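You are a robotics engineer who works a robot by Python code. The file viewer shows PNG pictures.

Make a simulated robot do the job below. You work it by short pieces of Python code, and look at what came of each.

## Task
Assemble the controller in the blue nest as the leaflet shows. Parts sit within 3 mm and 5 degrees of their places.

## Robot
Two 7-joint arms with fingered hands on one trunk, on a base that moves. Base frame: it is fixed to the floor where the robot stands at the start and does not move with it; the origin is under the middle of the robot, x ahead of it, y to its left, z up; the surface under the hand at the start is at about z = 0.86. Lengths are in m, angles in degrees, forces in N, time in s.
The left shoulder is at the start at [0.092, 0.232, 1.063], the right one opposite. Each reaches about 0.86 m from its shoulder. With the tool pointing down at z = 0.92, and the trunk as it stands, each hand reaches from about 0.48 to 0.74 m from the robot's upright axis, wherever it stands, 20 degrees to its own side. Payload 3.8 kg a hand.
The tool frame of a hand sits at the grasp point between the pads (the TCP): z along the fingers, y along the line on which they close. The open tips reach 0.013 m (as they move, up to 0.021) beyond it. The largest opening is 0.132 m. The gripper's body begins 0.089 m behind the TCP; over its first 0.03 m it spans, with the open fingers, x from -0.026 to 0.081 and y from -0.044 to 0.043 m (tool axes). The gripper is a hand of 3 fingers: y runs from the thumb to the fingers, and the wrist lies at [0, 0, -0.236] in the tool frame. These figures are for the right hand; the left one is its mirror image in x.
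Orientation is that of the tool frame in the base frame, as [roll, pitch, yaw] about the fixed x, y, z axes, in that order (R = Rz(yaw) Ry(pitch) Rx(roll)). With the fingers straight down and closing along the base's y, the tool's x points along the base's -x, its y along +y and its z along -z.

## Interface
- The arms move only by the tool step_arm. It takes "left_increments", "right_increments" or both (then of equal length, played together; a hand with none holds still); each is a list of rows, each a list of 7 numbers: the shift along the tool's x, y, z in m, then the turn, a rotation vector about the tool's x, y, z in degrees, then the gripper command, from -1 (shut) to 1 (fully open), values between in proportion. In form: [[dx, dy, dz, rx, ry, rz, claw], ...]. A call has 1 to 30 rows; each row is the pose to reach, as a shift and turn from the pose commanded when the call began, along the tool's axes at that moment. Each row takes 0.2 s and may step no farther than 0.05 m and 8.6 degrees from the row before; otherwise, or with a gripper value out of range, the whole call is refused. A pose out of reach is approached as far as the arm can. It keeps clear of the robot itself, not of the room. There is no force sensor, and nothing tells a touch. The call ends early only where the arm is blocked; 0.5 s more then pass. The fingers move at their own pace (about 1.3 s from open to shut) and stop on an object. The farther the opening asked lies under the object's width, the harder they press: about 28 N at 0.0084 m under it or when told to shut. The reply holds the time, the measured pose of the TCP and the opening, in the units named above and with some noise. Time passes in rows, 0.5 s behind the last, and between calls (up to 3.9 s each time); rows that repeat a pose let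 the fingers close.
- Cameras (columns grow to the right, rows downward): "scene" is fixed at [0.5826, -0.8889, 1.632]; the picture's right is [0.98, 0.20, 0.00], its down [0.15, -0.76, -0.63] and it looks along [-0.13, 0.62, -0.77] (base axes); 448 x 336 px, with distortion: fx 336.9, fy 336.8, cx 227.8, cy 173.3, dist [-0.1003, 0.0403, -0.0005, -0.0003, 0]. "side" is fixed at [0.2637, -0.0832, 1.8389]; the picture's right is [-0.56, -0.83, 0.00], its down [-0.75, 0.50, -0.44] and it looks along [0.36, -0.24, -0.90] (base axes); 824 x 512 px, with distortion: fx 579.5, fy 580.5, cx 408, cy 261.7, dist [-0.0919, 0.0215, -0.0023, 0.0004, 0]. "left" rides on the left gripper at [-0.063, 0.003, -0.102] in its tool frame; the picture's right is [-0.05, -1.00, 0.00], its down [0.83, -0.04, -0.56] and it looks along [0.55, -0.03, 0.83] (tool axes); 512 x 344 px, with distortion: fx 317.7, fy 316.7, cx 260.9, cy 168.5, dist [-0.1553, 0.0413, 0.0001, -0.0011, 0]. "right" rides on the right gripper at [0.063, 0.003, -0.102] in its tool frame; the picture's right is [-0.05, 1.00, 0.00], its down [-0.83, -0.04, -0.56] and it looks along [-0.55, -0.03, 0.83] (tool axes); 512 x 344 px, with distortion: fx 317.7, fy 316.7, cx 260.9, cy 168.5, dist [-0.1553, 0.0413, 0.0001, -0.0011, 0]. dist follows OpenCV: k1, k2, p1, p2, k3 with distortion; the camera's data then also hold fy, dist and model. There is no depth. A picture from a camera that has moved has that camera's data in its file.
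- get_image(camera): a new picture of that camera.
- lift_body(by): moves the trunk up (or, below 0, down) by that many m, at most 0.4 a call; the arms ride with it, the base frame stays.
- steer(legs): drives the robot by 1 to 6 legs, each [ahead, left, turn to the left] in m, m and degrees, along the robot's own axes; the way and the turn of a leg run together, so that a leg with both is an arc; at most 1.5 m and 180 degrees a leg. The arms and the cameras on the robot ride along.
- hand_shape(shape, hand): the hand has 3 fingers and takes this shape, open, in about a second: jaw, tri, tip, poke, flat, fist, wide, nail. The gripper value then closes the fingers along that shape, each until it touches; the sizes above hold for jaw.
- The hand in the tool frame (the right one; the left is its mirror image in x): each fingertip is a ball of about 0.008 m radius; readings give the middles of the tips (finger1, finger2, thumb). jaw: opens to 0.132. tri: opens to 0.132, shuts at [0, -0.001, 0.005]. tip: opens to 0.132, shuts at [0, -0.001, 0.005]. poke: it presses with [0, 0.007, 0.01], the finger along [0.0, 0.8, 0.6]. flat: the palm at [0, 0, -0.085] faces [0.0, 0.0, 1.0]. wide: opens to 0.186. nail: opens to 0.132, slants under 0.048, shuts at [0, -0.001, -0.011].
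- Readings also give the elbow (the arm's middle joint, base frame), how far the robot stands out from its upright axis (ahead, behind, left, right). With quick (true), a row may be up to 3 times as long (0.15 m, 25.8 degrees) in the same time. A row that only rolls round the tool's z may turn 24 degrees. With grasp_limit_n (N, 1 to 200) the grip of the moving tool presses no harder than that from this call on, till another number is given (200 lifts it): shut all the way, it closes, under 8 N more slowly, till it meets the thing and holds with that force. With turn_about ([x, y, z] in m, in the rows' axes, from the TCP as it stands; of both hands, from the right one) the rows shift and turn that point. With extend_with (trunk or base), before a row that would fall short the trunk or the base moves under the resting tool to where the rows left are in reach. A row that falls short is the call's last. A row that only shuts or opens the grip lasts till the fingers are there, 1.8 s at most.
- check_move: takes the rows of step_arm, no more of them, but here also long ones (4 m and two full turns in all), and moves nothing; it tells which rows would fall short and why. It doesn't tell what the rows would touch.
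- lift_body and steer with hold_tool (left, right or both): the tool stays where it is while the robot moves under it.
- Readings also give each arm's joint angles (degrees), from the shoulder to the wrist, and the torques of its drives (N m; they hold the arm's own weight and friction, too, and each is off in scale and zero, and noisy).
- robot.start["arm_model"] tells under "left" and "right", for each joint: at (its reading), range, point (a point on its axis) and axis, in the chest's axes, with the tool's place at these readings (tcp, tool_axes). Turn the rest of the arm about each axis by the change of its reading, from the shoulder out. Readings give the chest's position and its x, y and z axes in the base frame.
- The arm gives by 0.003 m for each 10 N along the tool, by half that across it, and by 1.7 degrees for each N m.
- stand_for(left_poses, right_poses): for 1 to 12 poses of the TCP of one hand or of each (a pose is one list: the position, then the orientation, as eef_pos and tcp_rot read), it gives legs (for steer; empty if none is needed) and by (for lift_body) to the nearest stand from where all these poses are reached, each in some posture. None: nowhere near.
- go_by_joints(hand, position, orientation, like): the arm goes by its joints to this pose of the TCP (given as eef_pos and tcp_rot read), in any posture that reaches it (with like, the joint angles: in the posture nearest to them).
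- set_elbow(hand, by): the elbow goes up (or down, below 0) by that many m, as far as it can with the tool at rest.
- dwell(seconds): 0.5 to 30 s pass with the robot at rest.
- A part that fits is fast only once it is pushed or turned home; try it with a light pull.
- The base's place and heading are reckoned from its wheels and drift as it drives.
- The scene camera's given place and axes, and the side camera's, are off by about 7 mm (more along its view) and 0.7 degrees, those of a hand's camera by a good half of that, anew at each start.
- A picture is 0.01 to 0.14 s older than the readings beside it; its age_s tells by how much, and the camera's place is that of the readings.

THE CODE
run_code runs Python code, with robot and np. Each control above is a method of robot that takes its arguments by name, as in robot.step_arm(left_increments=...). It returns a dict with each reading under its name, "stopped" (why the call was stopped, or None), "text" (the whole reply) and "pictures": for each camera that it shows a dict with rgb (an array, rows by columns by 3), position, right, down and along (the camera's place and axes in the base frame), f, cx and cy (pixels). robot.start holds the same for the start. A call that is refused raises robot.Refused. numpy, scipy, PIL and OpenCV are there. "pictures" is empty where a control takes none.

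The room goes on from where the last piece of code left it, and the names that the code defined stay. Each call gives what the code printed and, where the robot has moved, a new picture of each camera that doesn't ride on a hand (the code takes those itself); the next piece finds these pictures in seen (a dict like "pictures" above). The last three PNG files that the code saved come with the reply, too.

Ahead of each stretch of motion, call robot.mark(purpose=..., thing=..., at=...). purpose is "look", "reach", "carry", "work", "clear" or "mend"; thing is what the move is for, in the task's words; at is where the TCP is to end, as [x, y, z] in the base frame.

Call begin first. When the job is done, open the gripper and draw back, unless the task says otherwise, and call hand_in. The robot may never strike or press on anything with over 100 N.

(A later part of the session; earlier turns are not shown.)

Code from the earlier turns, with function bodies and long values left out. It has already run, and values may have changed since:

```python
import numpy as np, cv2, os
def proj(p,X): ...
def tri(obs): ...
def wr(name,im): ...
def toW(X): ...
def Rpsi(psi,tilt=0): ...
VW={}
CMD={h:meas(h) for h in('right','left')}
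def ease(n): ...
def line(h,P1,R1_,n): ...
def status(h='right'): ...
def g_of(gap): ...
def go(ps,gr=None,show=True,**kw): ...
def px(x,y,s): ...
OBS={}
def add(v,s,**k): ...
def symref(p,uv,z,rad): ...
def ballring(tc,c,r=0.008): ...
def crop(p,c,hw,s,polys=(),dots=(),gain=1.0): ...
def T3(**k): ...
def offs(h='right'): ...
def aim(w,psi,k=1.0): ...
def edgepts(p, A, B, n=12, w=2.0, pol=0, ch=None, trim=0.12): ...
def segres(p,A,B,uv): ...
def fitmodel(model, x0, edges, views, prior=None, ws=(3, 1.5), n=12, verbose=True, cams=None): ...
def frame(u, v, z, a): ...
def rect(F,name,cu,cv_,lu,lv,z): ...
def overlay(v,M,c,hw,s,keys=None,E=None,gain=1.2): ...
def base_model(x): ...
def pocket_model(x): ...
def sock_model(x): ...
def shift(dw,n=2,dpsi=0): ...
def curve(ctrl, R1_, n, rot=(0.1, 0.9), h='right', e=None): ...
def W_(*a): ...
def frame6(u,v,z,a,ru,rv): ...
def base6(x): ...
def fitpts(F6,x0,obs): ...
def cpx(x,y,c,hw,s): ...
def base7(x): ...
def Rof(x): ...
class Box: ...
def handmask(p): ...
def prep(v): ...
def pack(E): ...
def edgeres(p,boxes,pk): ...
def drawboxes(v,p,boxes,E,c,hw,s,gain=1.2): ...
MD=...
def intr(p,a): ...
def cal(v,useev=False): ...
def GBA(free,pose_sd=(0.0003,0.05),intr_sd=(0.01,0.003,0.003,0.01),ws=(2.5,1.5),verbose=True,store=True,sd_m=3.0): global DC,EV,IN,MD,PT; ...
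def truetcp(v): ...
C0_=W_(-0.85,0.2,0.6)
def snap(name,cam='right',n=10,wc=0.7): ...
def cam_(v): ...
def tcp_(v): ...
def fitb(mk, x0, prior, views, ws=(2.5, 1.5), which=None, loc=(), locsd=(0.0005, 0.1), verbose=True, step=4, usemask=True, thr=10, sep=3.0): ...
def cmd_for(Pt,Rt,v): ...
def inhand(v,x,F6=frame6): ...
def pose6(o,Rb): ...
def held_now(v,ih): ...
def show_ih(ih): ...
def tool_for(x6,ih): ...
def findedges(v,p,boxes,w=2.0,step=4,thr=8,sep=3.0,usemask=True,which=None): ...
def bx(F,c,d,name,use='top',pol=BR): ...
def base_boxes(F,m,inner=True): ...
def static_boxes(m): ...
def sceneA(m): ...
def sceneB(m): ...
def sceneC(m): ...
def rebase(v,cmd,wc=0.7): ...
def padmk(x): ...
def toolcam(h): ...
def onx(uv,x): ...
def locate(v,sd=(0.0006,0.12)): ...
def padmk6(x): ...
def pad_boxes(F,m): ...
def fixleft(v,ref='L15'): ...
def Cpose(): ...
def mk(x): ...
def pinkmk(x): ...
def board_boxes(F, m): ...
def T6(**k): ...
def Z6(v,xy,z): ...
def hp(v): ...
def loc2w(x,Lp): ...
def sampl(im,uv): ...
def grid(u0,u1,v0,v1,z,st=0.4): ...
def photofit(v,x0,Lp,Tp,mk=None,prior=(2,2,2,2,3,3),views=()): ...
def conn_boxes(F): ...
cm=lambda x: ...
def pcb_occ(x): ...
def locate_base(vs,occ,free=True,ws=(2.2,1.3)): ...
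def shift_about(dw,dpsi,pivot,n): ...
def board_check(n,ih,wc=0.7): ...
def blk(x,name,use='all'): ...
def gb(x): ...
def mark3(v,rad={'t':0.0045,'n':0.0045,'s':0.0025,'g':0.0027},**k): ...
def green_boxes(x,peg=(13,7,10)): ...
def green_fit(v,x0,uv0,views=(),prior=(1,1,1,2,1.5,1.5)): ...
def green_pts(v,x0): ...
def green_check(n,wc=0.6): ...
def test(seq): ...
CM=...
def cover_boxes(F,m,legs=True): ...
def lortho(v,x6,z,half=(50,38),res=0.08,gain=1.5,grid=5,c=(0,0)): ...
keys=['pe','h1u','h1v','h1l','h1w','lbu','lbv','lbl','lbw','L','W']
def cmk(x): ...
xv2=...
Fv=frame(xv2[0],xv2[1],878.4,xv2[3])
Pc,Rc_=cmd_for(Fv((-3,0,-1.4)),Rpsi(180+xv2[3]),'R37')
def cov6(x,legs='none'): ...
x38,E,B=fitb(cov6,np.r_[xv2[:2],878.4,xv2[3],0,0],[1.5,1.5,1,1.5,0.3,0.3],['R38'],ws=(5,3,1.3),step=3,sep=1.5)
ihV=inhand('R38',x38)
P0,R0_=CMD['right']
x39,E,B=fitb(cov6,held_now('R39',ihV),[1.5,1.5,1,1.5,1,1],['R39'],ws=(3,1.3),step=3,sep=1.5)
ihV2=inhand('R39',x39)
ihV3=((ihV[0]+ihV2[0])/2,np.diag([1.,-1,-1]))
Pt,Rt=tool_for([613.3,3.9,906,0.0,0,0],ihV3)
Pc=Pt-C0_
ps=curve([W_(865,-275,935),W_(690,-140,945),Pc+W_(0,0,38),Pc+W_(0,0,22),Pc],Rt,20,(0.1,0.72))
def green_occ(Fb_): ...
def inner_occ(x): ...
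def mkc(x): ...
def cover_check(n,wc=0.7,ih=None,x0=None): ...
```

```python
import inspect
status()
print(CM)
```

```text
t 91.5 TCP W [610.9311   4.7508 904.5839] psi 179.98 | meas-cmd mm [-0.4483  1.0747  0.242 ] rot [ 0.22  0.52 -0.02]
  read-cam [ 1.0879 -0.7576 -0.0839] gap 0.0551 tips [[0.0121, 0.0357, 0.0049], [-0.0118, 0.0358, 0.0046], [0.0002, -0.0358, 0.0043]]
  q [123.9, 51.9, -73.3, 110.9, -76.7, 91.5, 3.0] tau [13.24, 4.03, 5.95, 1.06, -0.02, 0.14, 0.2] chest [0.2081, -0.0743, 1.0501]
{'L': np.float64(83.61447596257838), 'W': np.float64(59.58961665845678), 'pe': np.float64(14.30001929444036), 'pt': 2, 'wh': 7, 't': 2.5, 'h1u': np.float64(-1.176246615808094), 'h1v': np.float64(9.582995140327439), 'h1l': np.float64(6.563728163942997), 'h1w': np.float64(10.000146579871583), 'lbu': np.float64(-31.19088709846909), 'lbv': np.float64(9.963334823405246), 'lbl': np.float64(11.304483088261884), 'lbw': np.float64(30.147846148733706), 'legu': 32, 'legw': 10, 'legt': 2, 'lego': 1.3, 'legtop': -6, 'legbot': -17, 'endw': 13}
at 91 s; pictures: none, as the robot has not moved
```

```python
x40=cover_check('40'); print(x40)
import os
print(os.getcwd(), [f for f in os.listdir('.') if f.endswith('.png')][:200])
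print(list(VW.keys()))
```

```text
x [613.91   3.95 884.68   0.13 613.68   4.2  906.57  -0.22   0.41   0.34] sd [0.08 0.17 0.03 0.18 0.08 0.09 0.15 0.1  0.24 0.18]
   R40 396 med 0.17 [-0.1   0.09  0.04  0.04  0.04  0.  ]
   L40 163 med 0.34 [ 0.   -0.1   0.06 -0.02 -0.    0.01]
in hand [ 3.22  0.23 -1.76] [0.32 0.09 0.33]
TCP [610.4417   4.4211 904.833 ] cmd [610.5294   3.8761 904.942 ]
[613.9115   3.9517 884.6786   0.1287 613.6751   4.1962 906.5696  -0.2249   0.407    0.3447]
/workdir/runs/start0 ['a.png', 'c.png', 'b.png']
['R1', 'L1', 'S1', 'C1', 'R2', 'L2', 'R3', 'R4', 'R5', 'S0', 'C0', 'R6', 'R7', 'R8', 'L8', 'S8', 'C8', 'R9', 'L9', 'R10', 'L10', 'R11', 'R12', 'L12', 'R13', 'L13', 'R14', 'L14', 'R15', 'L15', 'R16', 'L16', 'C16', 'S16', 'R17', 'L17', 'R18', 'R19', 'L19', 'R20', 'L20', 'R21', 'L21', 'R22', 'L22', 'R23', 'R24', 'L24', 'R25', 'L25', 'R26', 'L26', 'R27', 'L27', 'R28', 'L28', 'R29', 'L29', 'R30', 'R31', 'L31', 'R32', 'L32', 'R33', 'L33', 'R34', 'L34', 'R35', 'L35', 'R36', 'L36', 'R37', 'R38', 'R39', 'R40', 'L40']
at 91 s; pictures: a.png, b.png
```

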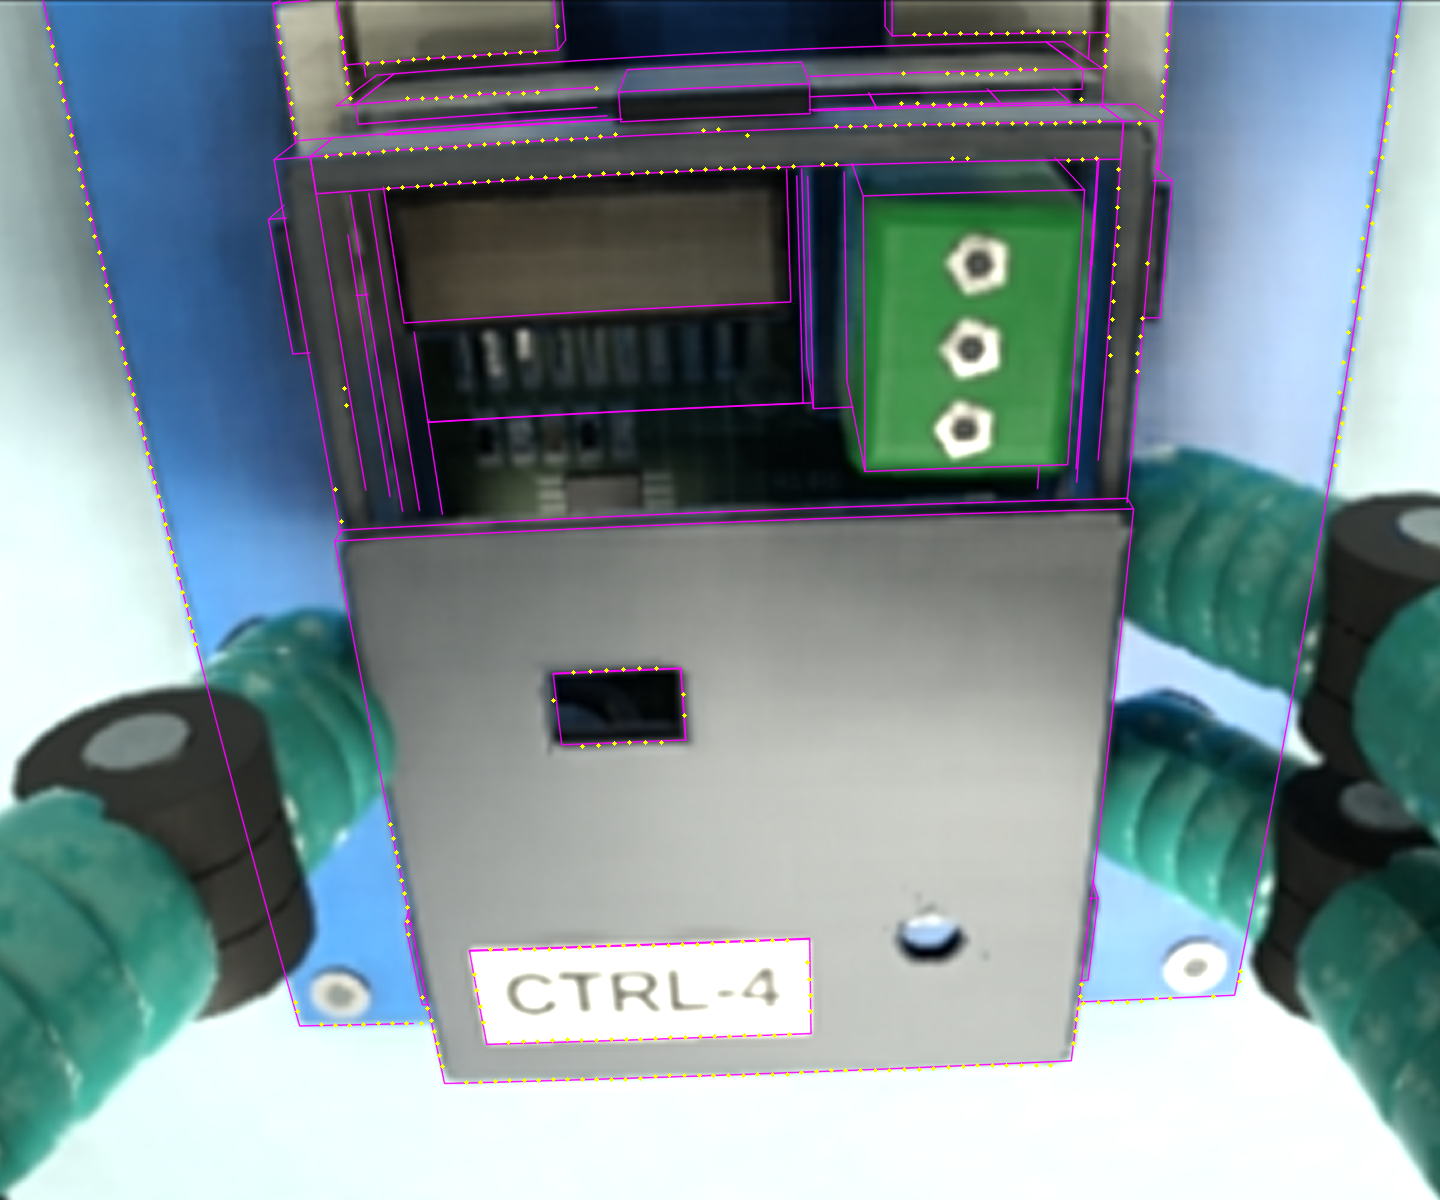

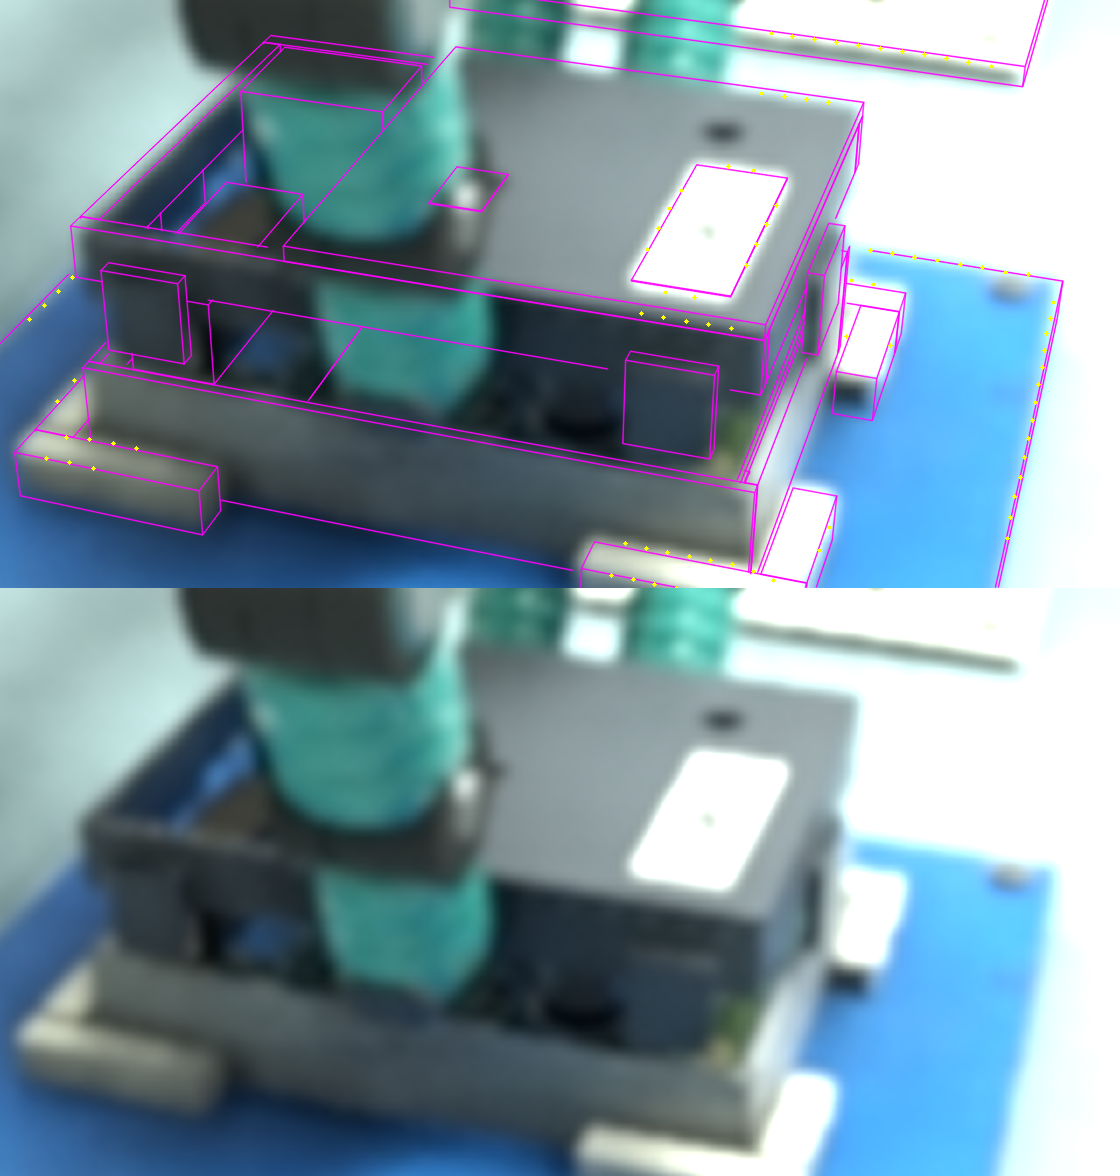

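```python
import cv2
c=W_(790,30,900)
for k,v in VW.items():
    try:
        p=proj(v,c) 
        print(k,np.round(p,0), v['rgb'].shape, end=' | ')
    except Exception as e:
        print(k,'err',e); break
```

```text
R1 [543. 206.] (344, 512, 3) | L1 [ 258. -222.] (344, 512, 3) | S1 [338. 240.] (512, 824, 3) | C1 [330. 177.] (336, 448, 3) | R2 [166. 308.] (344, 512, 3) | L2 [439. 197.] (344, 512, 3) | R3 [-40. 131.] (344, 512, 3) | R4 [-184.  100.] (344, 512, 3) | R5 [-97.  84.] (344, 512, 3) | S0 [338. 240.] (512, 824, 3) | C0 [330. 177.] (336, 448, 3) | R6 [-256.  143.] (344, 512, 3) | R7 [-264.  143.] (344, 512, 3) | R8 [ -23551. -105591.] (344, 512, 3) | L8 [439. 197.] (344, 512, 3) | S8 [338. 240.] (512, 824, 3) | C8 [330. 177.] (336, 448, 3) | R9 [-301. -325.] (344, 512, 3) | L9 [439. 197.] (344, 512, 3) | R10 [-786. -628.] (344, 512, 3) | L10 [439. 197.] (344, 512, 3) | R11 [-736. -792.] (344, 512, 3) | R12 [-234450. -961241.] (344, 512, 3) | L12 [439. 197.] (344, 512, 3) | R13 [-2415636. -9168724.] (344, 512, 3) | L13 [439. 197.] (344, 512, 3) | R14 [ -687. -1499.] (344, 512, 3) | L14 [441. 196.] (344, 512, 3) | R15 [ -728. -1571.] (344, 512, 3) | L15 [440. 198.] (344, 512, 3) | R16 [-18830.  -3560.] (344, 512, 3) | L16 [441. 197.] (344, 512, 3) | C16 [330. 177.] (336, 448, 3) | S16 [338. 240.] (512, 824, 3) | R17 [-231873.  -34468.] (344, 512, 3) | L17 [441. 197.] (344, 512, 3) | R18 [-80220. -13904.] (344, 512, 3) | R19 [-121.  230.] (344, 512, 3) | L19 [440. 198.] (344, 512, 3) | R20 [-167.  252.] (344, 512, 3) | L20 [440. 198.] (344, 512, 3) | R21 [-162.  253.] (344, 512, 3) | L21 [440. 198.] (344, 512, 3) | R22 [ 69. 404.] (344, 512, 3) | L22 [440. 198.] (344, 512, 3) | R23 [ 70. 404.] (344, 512, 3) | R24 [ 76. 382.] (344, 512, 3) | L24 [440. 198.] (344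, 512, 3) | R25 [-56. 210.] (344, 512, 3) | L25 [440. 198.] (344, 512, 3) | R26 [-68. 225.] (344, 512, 3) | L26 [440. 198.] (344, 512, 3) | R27 [-77. 231.] (344, 512, 3) | L27 [440. 198.] (344, 512, 3) | R28 [ 15. 213.] (344, 512, 3) | L28 [440. 198.] (344, 512, 3) | R29 [ 61. 405.] (344, 512, 3) | L29 [440. 198.] (344, 512, 3) | R30 [ 62. 408.] (344, 512, 3) | R31 [ 73. 379.] (344, 512, 3) | L31 [440. 198.] (344, 512, 3) | R32 [  2. 221.] (344, 512, 3) | L32 [440. 198.] (344, 512, 3) | R33 [-12. 233.] (344, 512, 3) | L33 [440. 198.] (344, 512, 3) | R34 [-15. 241.] (344, 512, 3) | L34 [440. 198.] (344, 512, 3) | R35 [-14. 238.] (344, 512, 3) | L35 [440. 198.] (344, 512, 3) | R36 [ 60. 209.] (344, 512, 3) | L36 [440. 198.] (344, 512, 3) | R37 [ 927002. 1235431.] (344, 512, 3) | R38 [53074. 65366.] (344, 512, 3) | R39 [276085. 355344.] (344, 512, 3) | R40 [ -31690. -143201.] (344, 512, 3) | L40 [440. 198.] (344, 512, 3) | def crop(p,c,hw,s,polys=(),dots=(),gain=1.0):
    x0,y0=int(c[0]-hw[0]),int(c[1]-hw[1]); M=np.array([[s,0,(0.5-x0)*s-.5],[0,s,(0.5-y0)*s-.5]],float)
    im=cv2.warpAffine(np.asarray(p['rgb'],np.float32),M,(int(2*hw[0]*s),int(2*hw[1]*s)),flags=cv2.INTER_CUBIC)
    im=np.clip(im*gain,0,255).astype(np.uint8).copy()
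    for q in polys:
        q=np.asarray(q)@M[:,:2].T+M[:,2]; cv2.polylines(im,[np.round(q*16).astype(np.int32)],False,(255,0,255),1,cv2.LINE_AA,4)
    for q in dots:
        q=np.asarray(q)@M[:,:2].T+M[:,2]; cv2.circle(im,tuple(np.round(q).astype(int).tolist()),2,(255,255,0),-1)
    return im

at 91 s; pictures: none, as the robot has not moved
```

```python
wr('a.png',crop(VW['L15'],(430,200),(82,140),5)[::-1,::-1].transpose(1,0,2)[:, ::-1] if False else np.rot90(crop(VW['L15'],(430,190),(82,150),5),1))
wr('b.png',crop(VW['S1'],(338,240),(90,80),7))
wr('c.png',crop(VW['R2'],(256,172),(256,172),3))
```

```text
at 91 s; pictures: a.png, b.png, c.png
```

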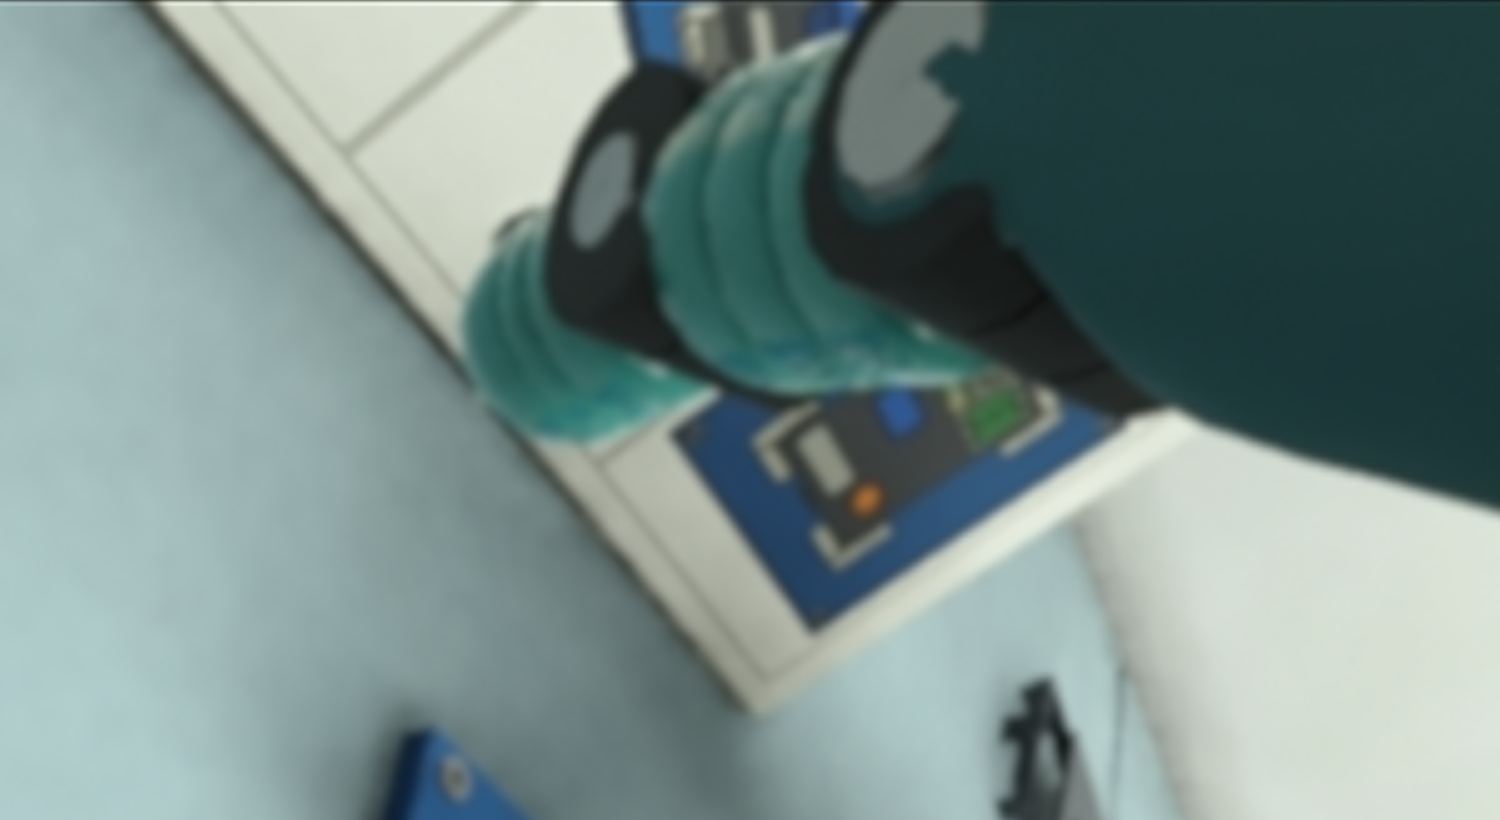

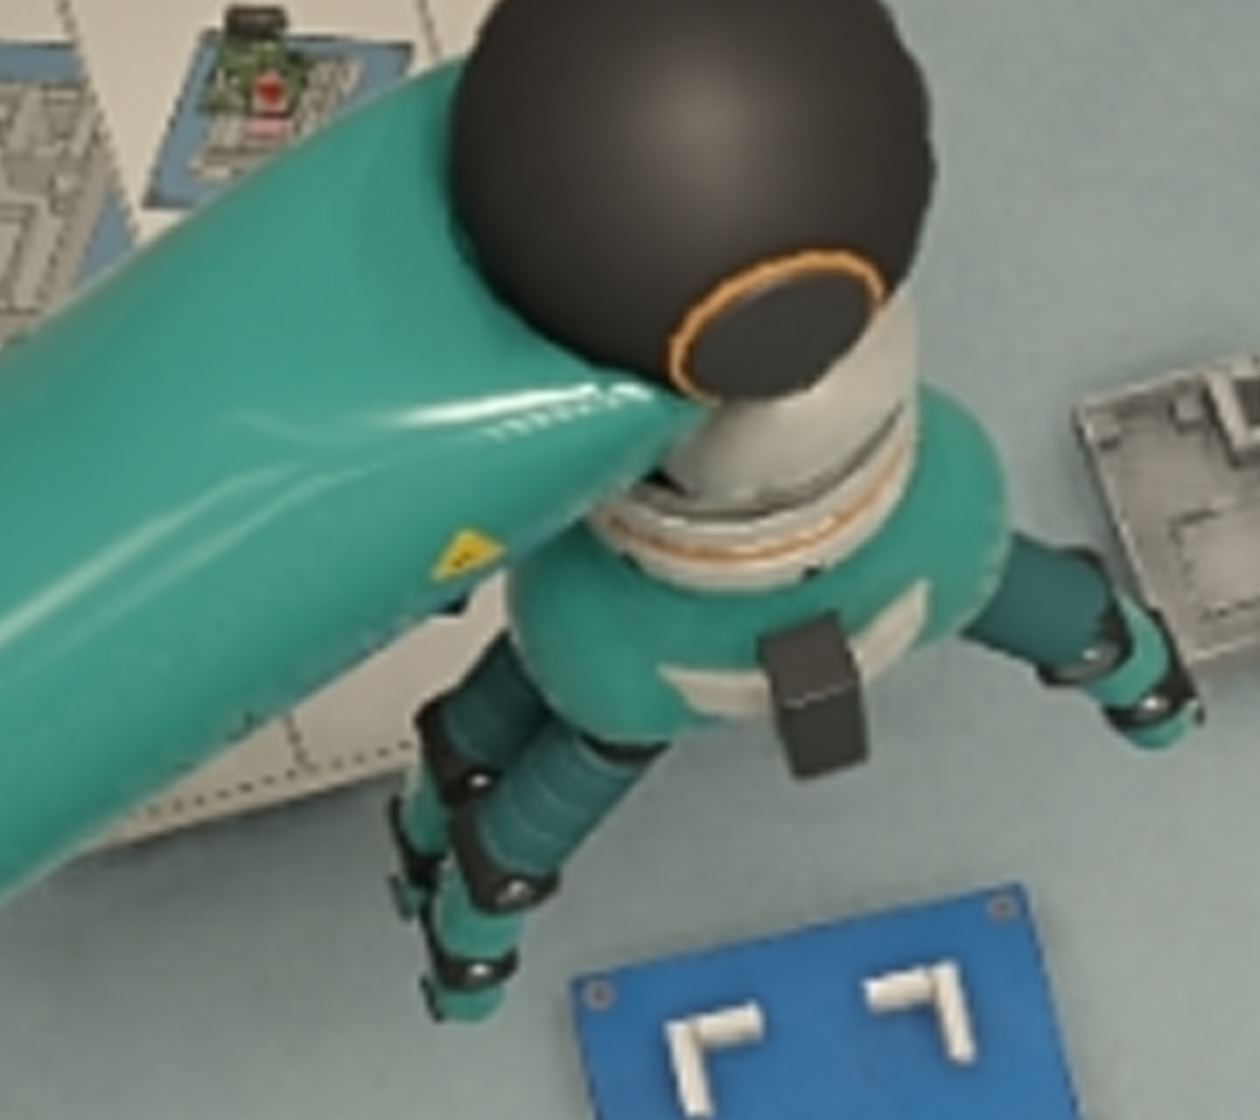

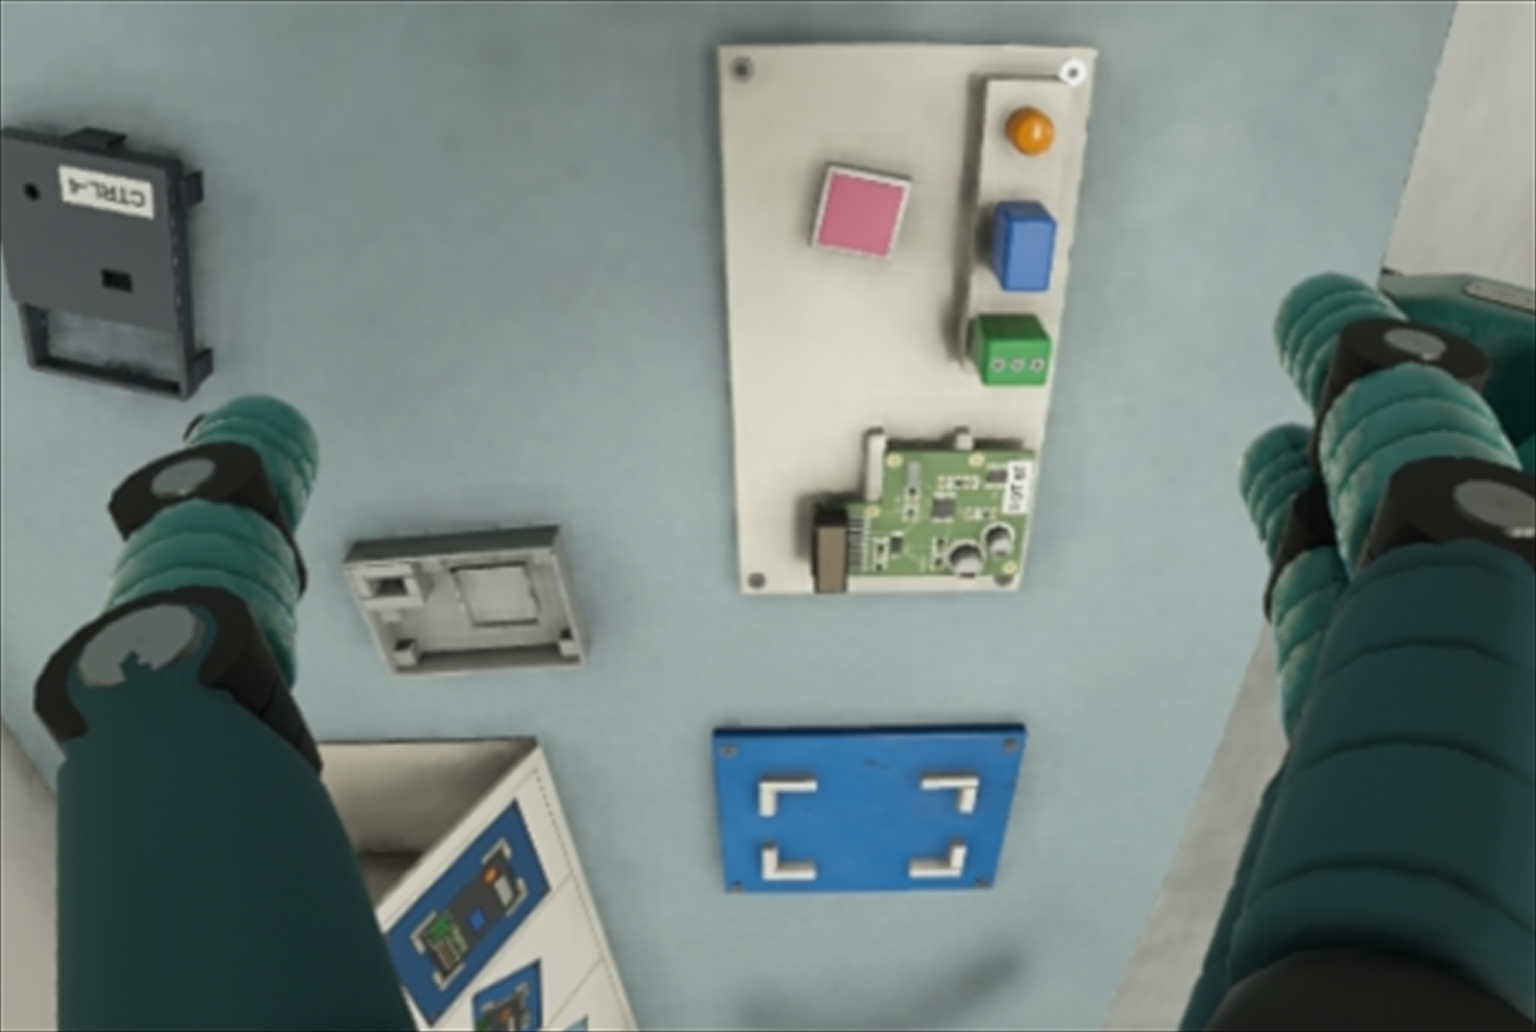

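```python
robot.mark(purpose='carry',thing='cover',at=W_(610.5,4.2,893.0).tolist())
go(shift((0,-0.25,-7),3,0.25),grasp_limit_n=12); status()
snap('R41'); snap('L41','left'); fixleft('L41'); x41=cover_check('41')
```

```text
t 92.4 TCP W [611.2447   3.462  899.4632] psi 179.99 | meas-cmd mm [-0.1347  0.0359  2.1212] rot [-0.18  0.16 -0.26]
  read-cam [ 1.1835  0.5813 -1.5632] gap 0.0551 tips [[0.0121, 0.0357, 0.0049], [-0.0118, 0.0358, 0.0046], [0.0002, -0.0358, 0.0043]]
  q [123.4, 51.7, -73.8, 111.3, -77.6, 91.3, 3.3] tau [13.14, 3.02, 5.71, -0.15, -0.05, 0.21, 0.13] chest [0.2081, -0.0743, 1.05]
t 92.4 TCP W [611.2447   3.462  899.4632] psi 179.99 | meas-cmd mm [-0.1347  0.0359  2.1212] rot [-0.18  0.16 -0.26]
  read-cam [ 1.1835  0.5813 -1.5632] gap 0.0551 tips [[0.0121, 0.0357, 0.0049], [-0.0118, 0.0358, 0.0046], [0.0002, -0.0358, 0.0043]]
  q [123.4, 51.7, -73.8, 111.3, -77.6, 91.3, 3.3] tau [13.14, 3.02, 5.71, -0.15, -0.05, 0.21, 0.13] chest [0.2081, -0.0743, 1.05]
x [612.69   3.07 884.68  -0.33 613.94   3.45 900.14  -0.05  -0.04  -0.11] sd [0.13 0.23 0.03 0.41 0.07 0.09 0.13 0.09 0.24 0.14]
   R41 362 med 0.18 [-0.02  0.04  0.11  0.03  0.05  0.01]
   L41 168 med 0.35 [ 0.07 -0.08 -0.   -0.03  0.01  0.01]
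in hand [ 3.24  0.06 -1.84] [0.18 0.24 0.06]
TCP [610.6948   3.5033 898.304 ] cmd [610.5294   3.6261 897.942 ]
at 92 s; pictures: scene, side, a.png, b.png
```

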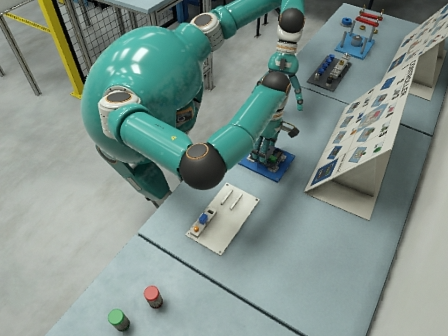

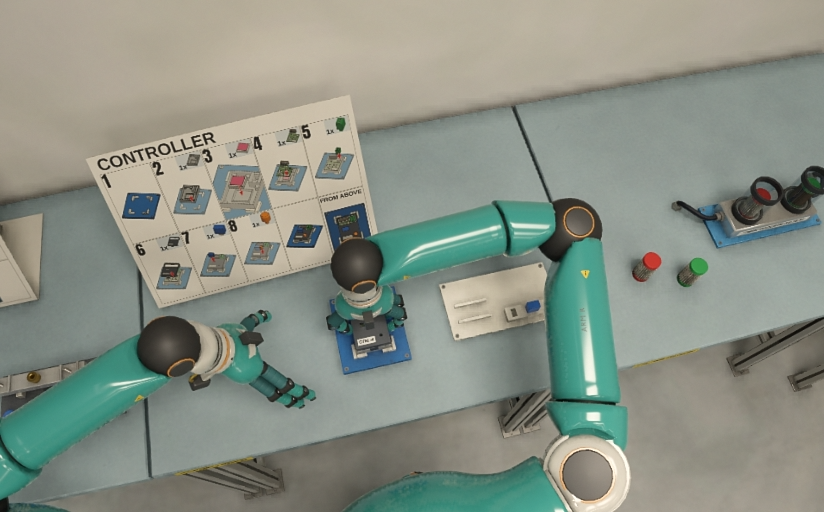

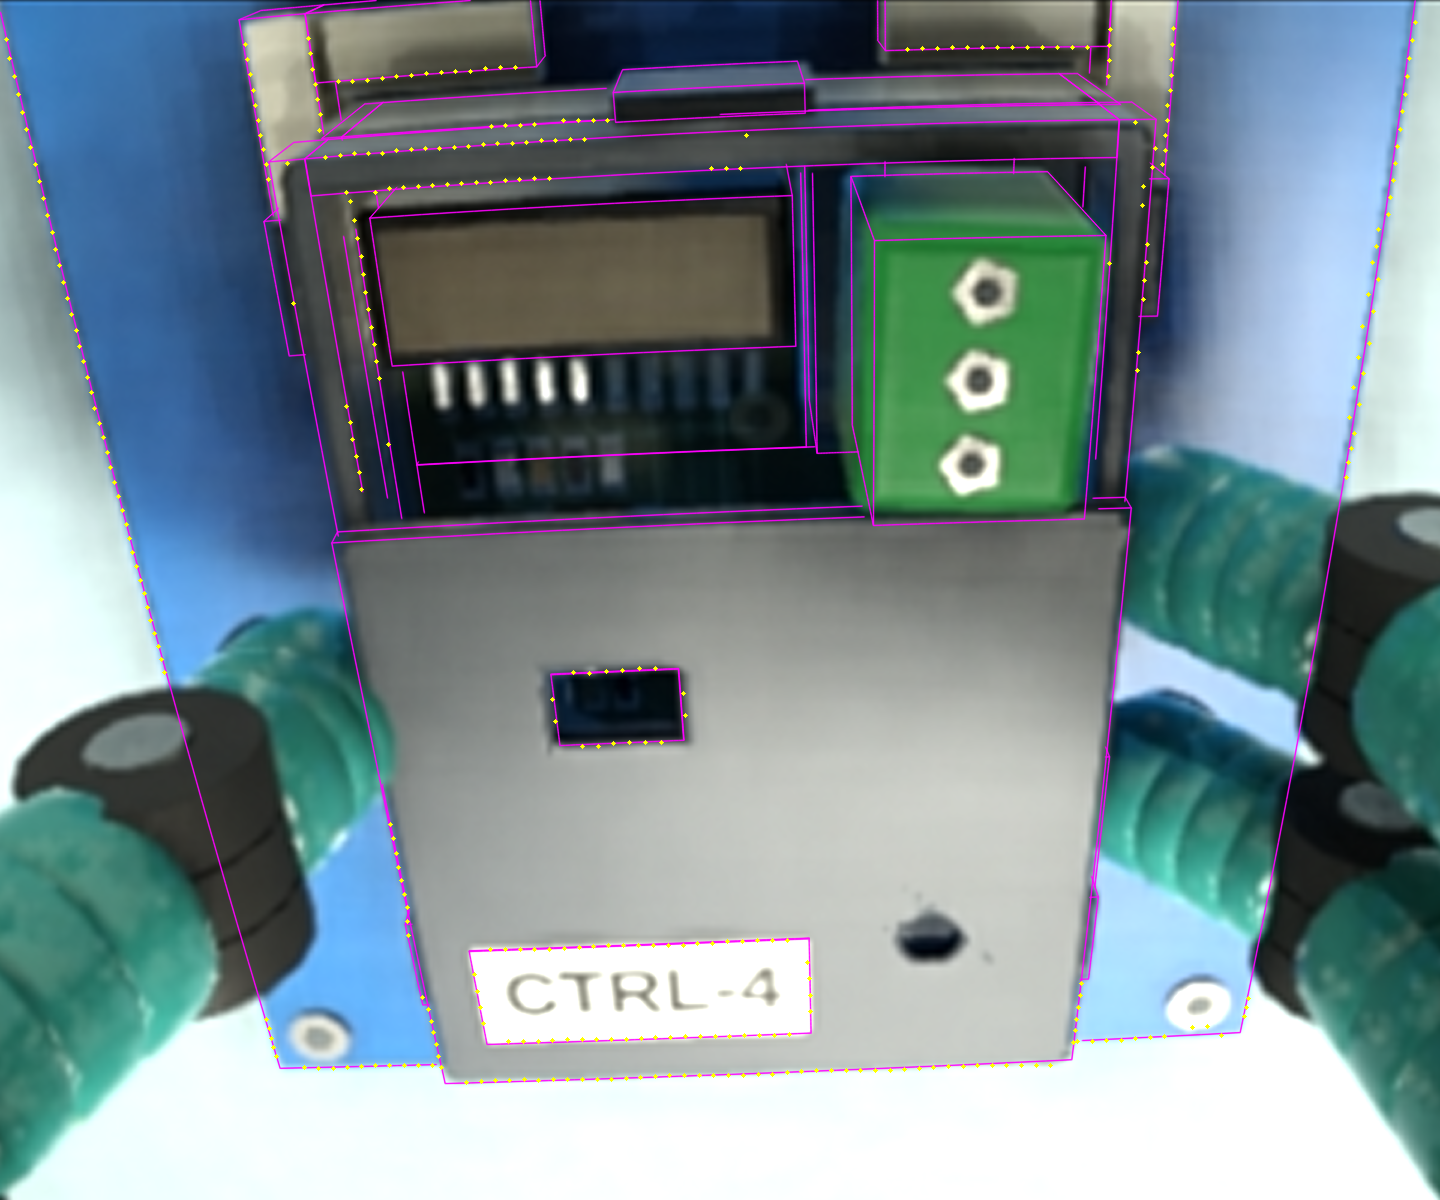

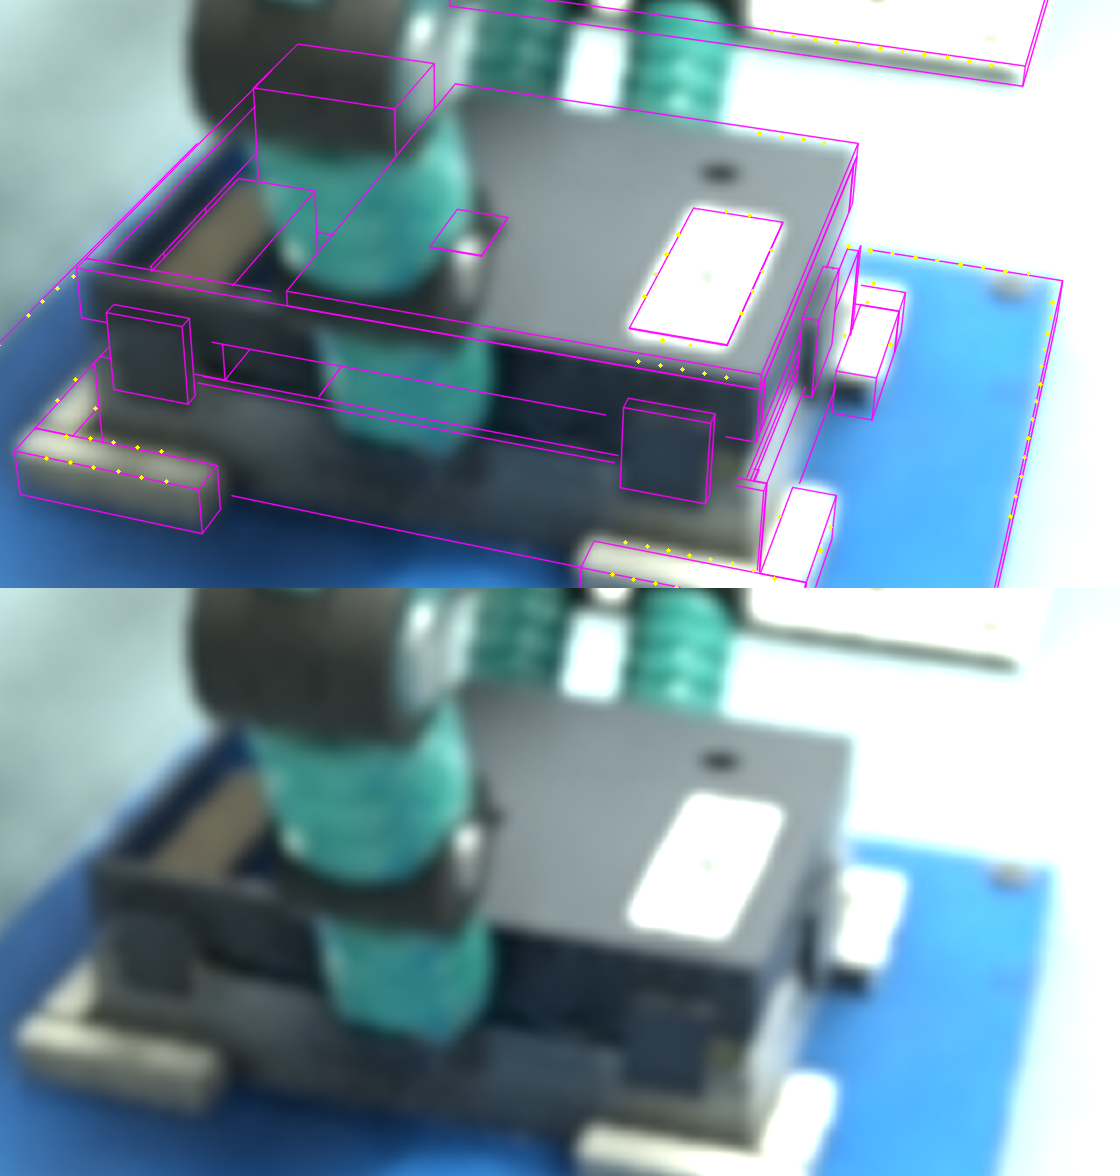

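```python
robot.mark(purpose='work',thing='cover',at=W_(610.3,3.7,888.0).tolist())
go(shift((-0.3,0,-10),5,0),grasp_limit_n=22); status()
snap('R42',wc=0.0); snap('L42','left'); fixleft('L42'); x42=cover_check('42')
```

```text
t 93.7 TCP W [610.2447   4.2518 893.4069] psi 179.90 | meas-cmd mm [-0.8347  0.8257  6.0649] rot [-0.15 -0.08 -0.35]
  read-cam [ 1.6092 -0.1077 -0.7069] gap 0.0545 tips [[0.0121, 0.0357, 0.0049], [-0.0118, 0.0358, 0.0046], [0.0, -0.0342, 0.0029]]
  q [122.9, 51.5, -74.1, 111.6, -78.5, 90.8, 3.7] tau [8.88, 2.22, 2.45, 1.33, 0.45, -0.05, 0.17] chest [0.2076, -0.0742, 1.0502]
t 93.7 TCP W [610.2447   4.2518 893.4069] psi 179.90 | meas-cmd mm [-0.8347  0.8257  6.0649] rot [-0.15 -0.08 -0.35]
  read-cam [ 1.6092 -0.1077 -0.7069] gap 0.0545 tips [[0.0121, 0.0357, 0.0049], [-0.0118, 0.0358, 0.0046], [0.0, -0.0342, 0.0029]]
  q [122.9, 51.5, -74.1, 111.6, -78.5, 90.8, 3.7] tau [8.88, 2.22, 2.45, 1.33, 0.45, -0.05, 0.17] chest [0.2076, -0.0742, 1.0502]
x [613.65   3.97 884.68  -0.26 613.57   3.88 895.91   0.19  -0.31   0.34] sd [0.1  0.5  0.03 0.24 0.07 0.08 0.13 0.09 0.25 0.15]
   R42 406 med 0.17 [ 0.15 -0.13  0.26  0.05 -0.03 -0.04]
   L42 167 med 0.35 [-0.57  0.02 -0.23 -0.03  0.04  0.02]
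in hand [ 3.28  0.29 -2.84] [-0.2  -0.48 -0.28]
TCP [610.3016   4.1673 893.064 ] cmd [610.2294   3.6261 887.942 ]
at 94 s; pictures: scene, side, a.png, b.png
```

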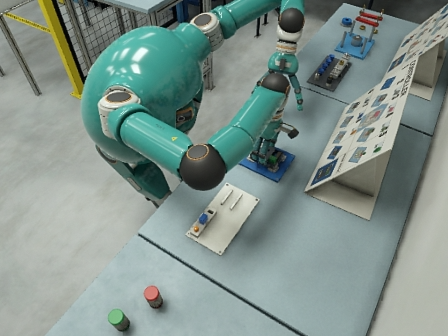

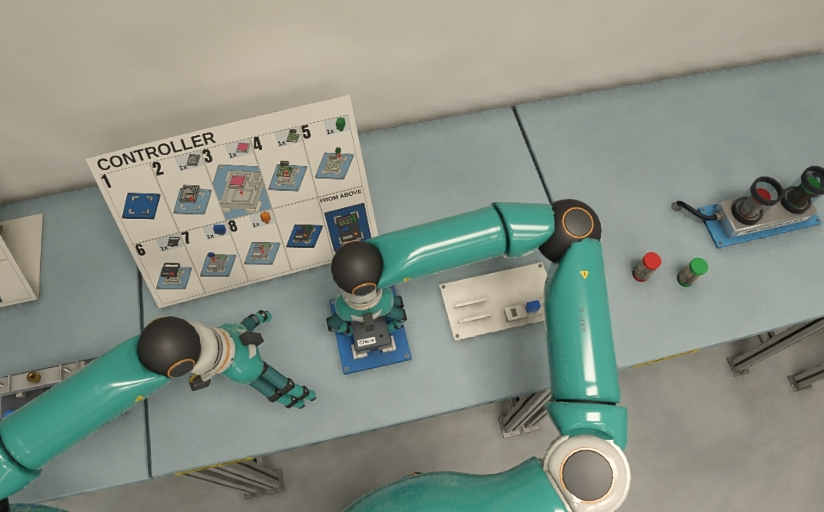

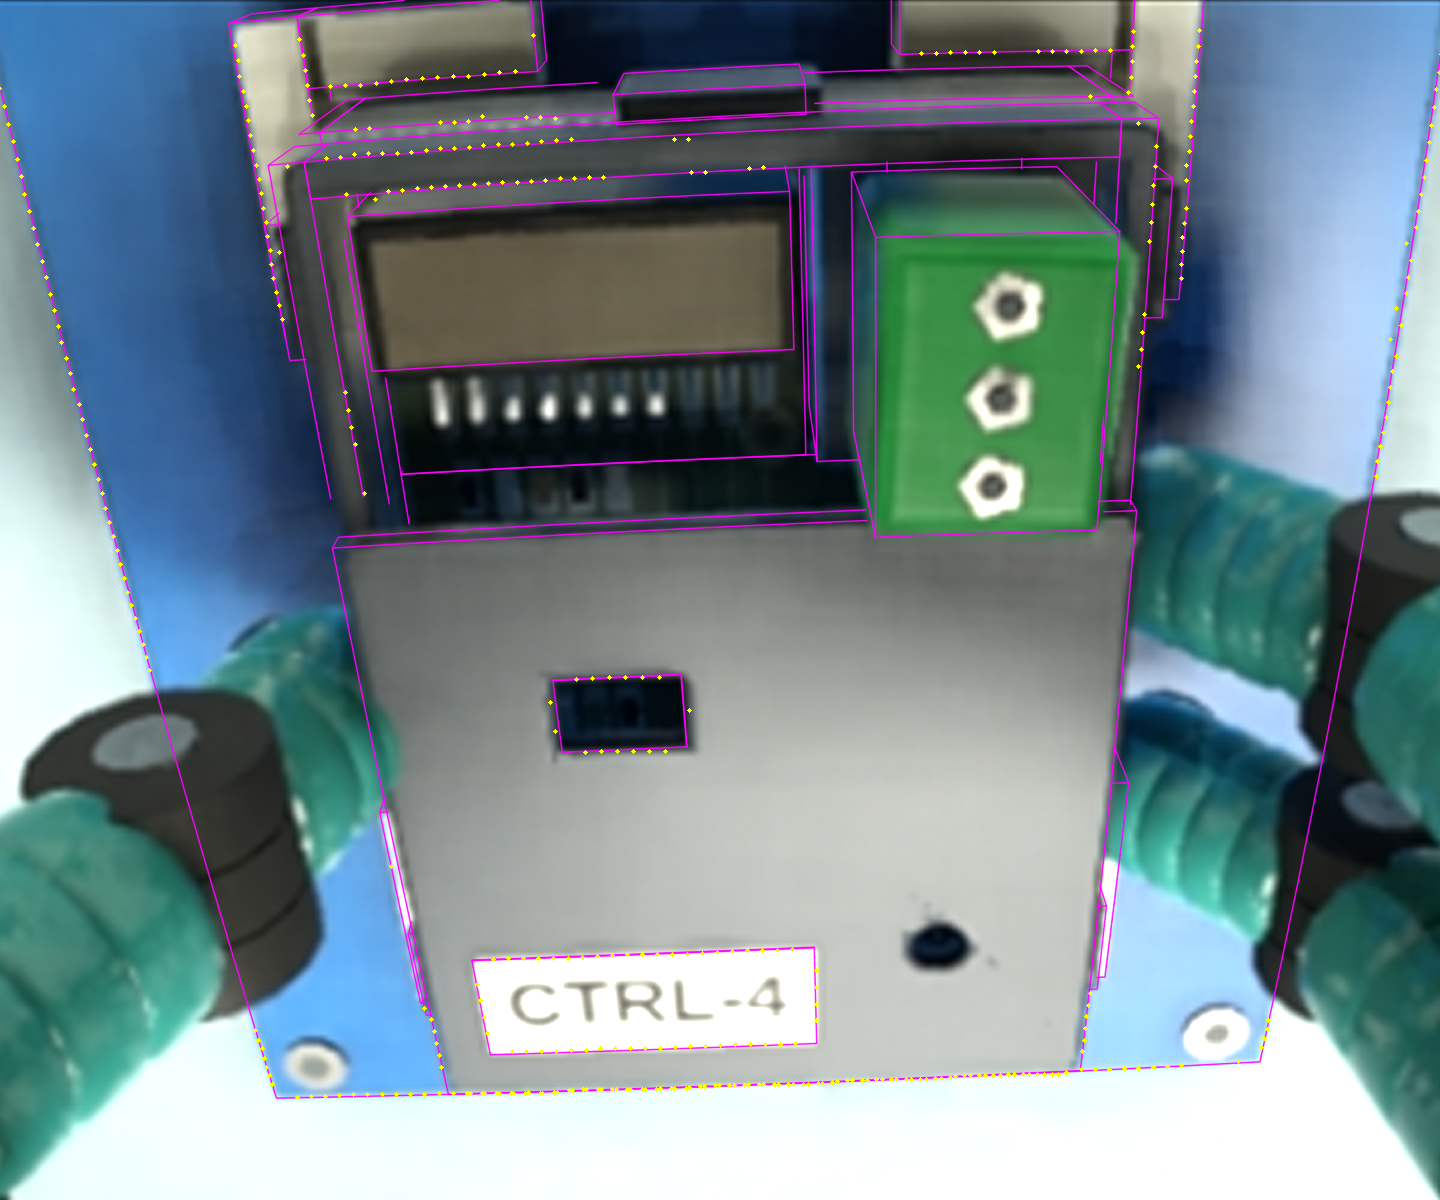

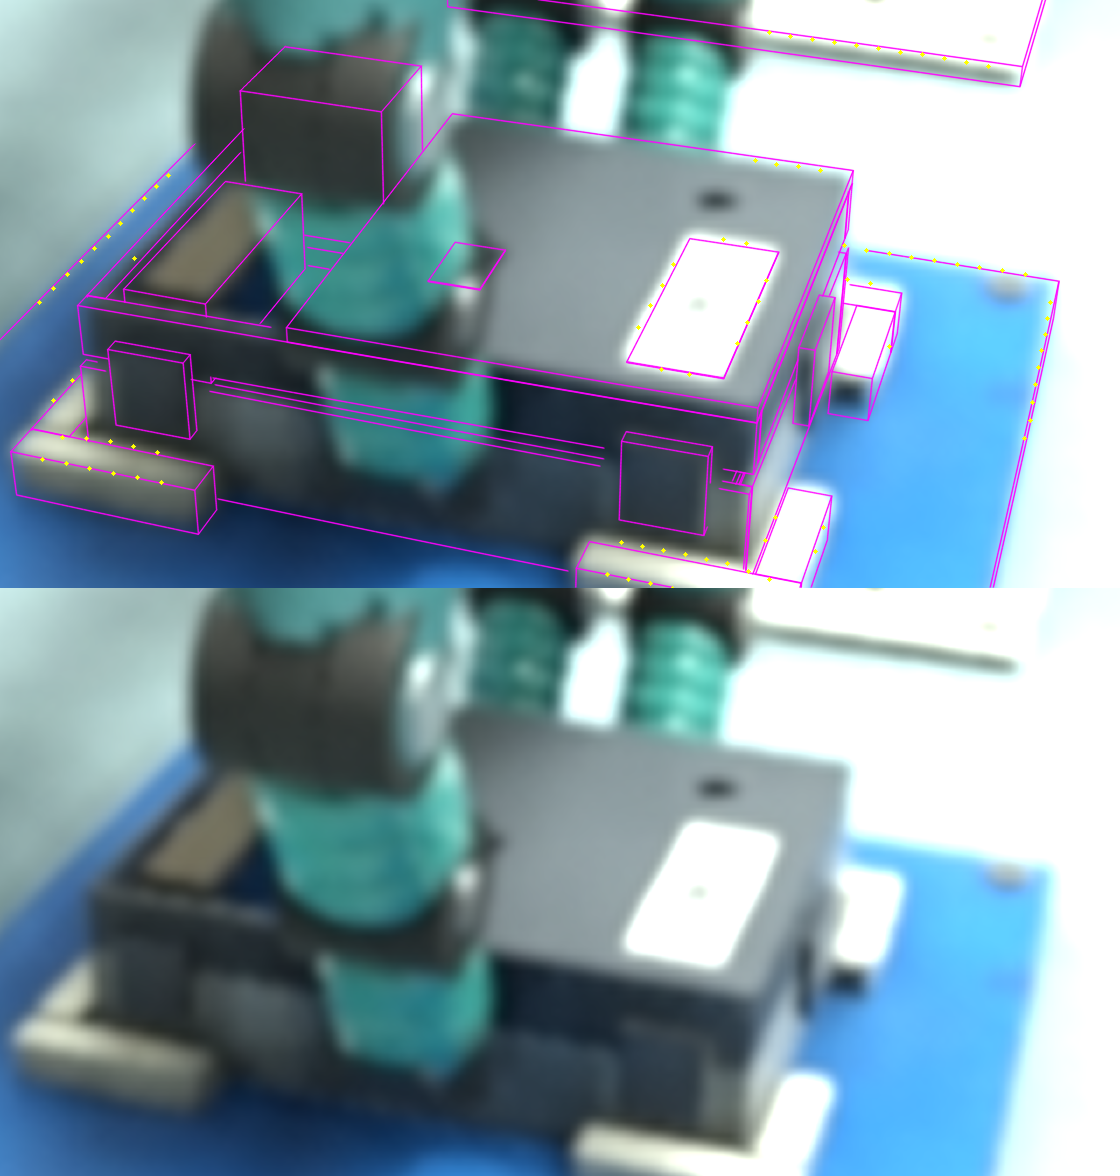

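```python
def gam(im,g=0.6): return 255*(np.clip(im,0,255)/255.)**g
snap('R42b',n=30,wc=0.0); snap('L42b','left',n=30); fixleft('L42b')
wr('a.png',np.vstack([gam(crop(VW[k],(258,35),(105,30),7)) for k in('R40','R41','R42b')]))
wr('b.png',np.vstack([gam(crop(VW[k],(256,160),(70,30),10))[::-1,::-1] for k in('L41','L42b')]))
```

```text
at 94 s; pictures: a.png, b.png
```

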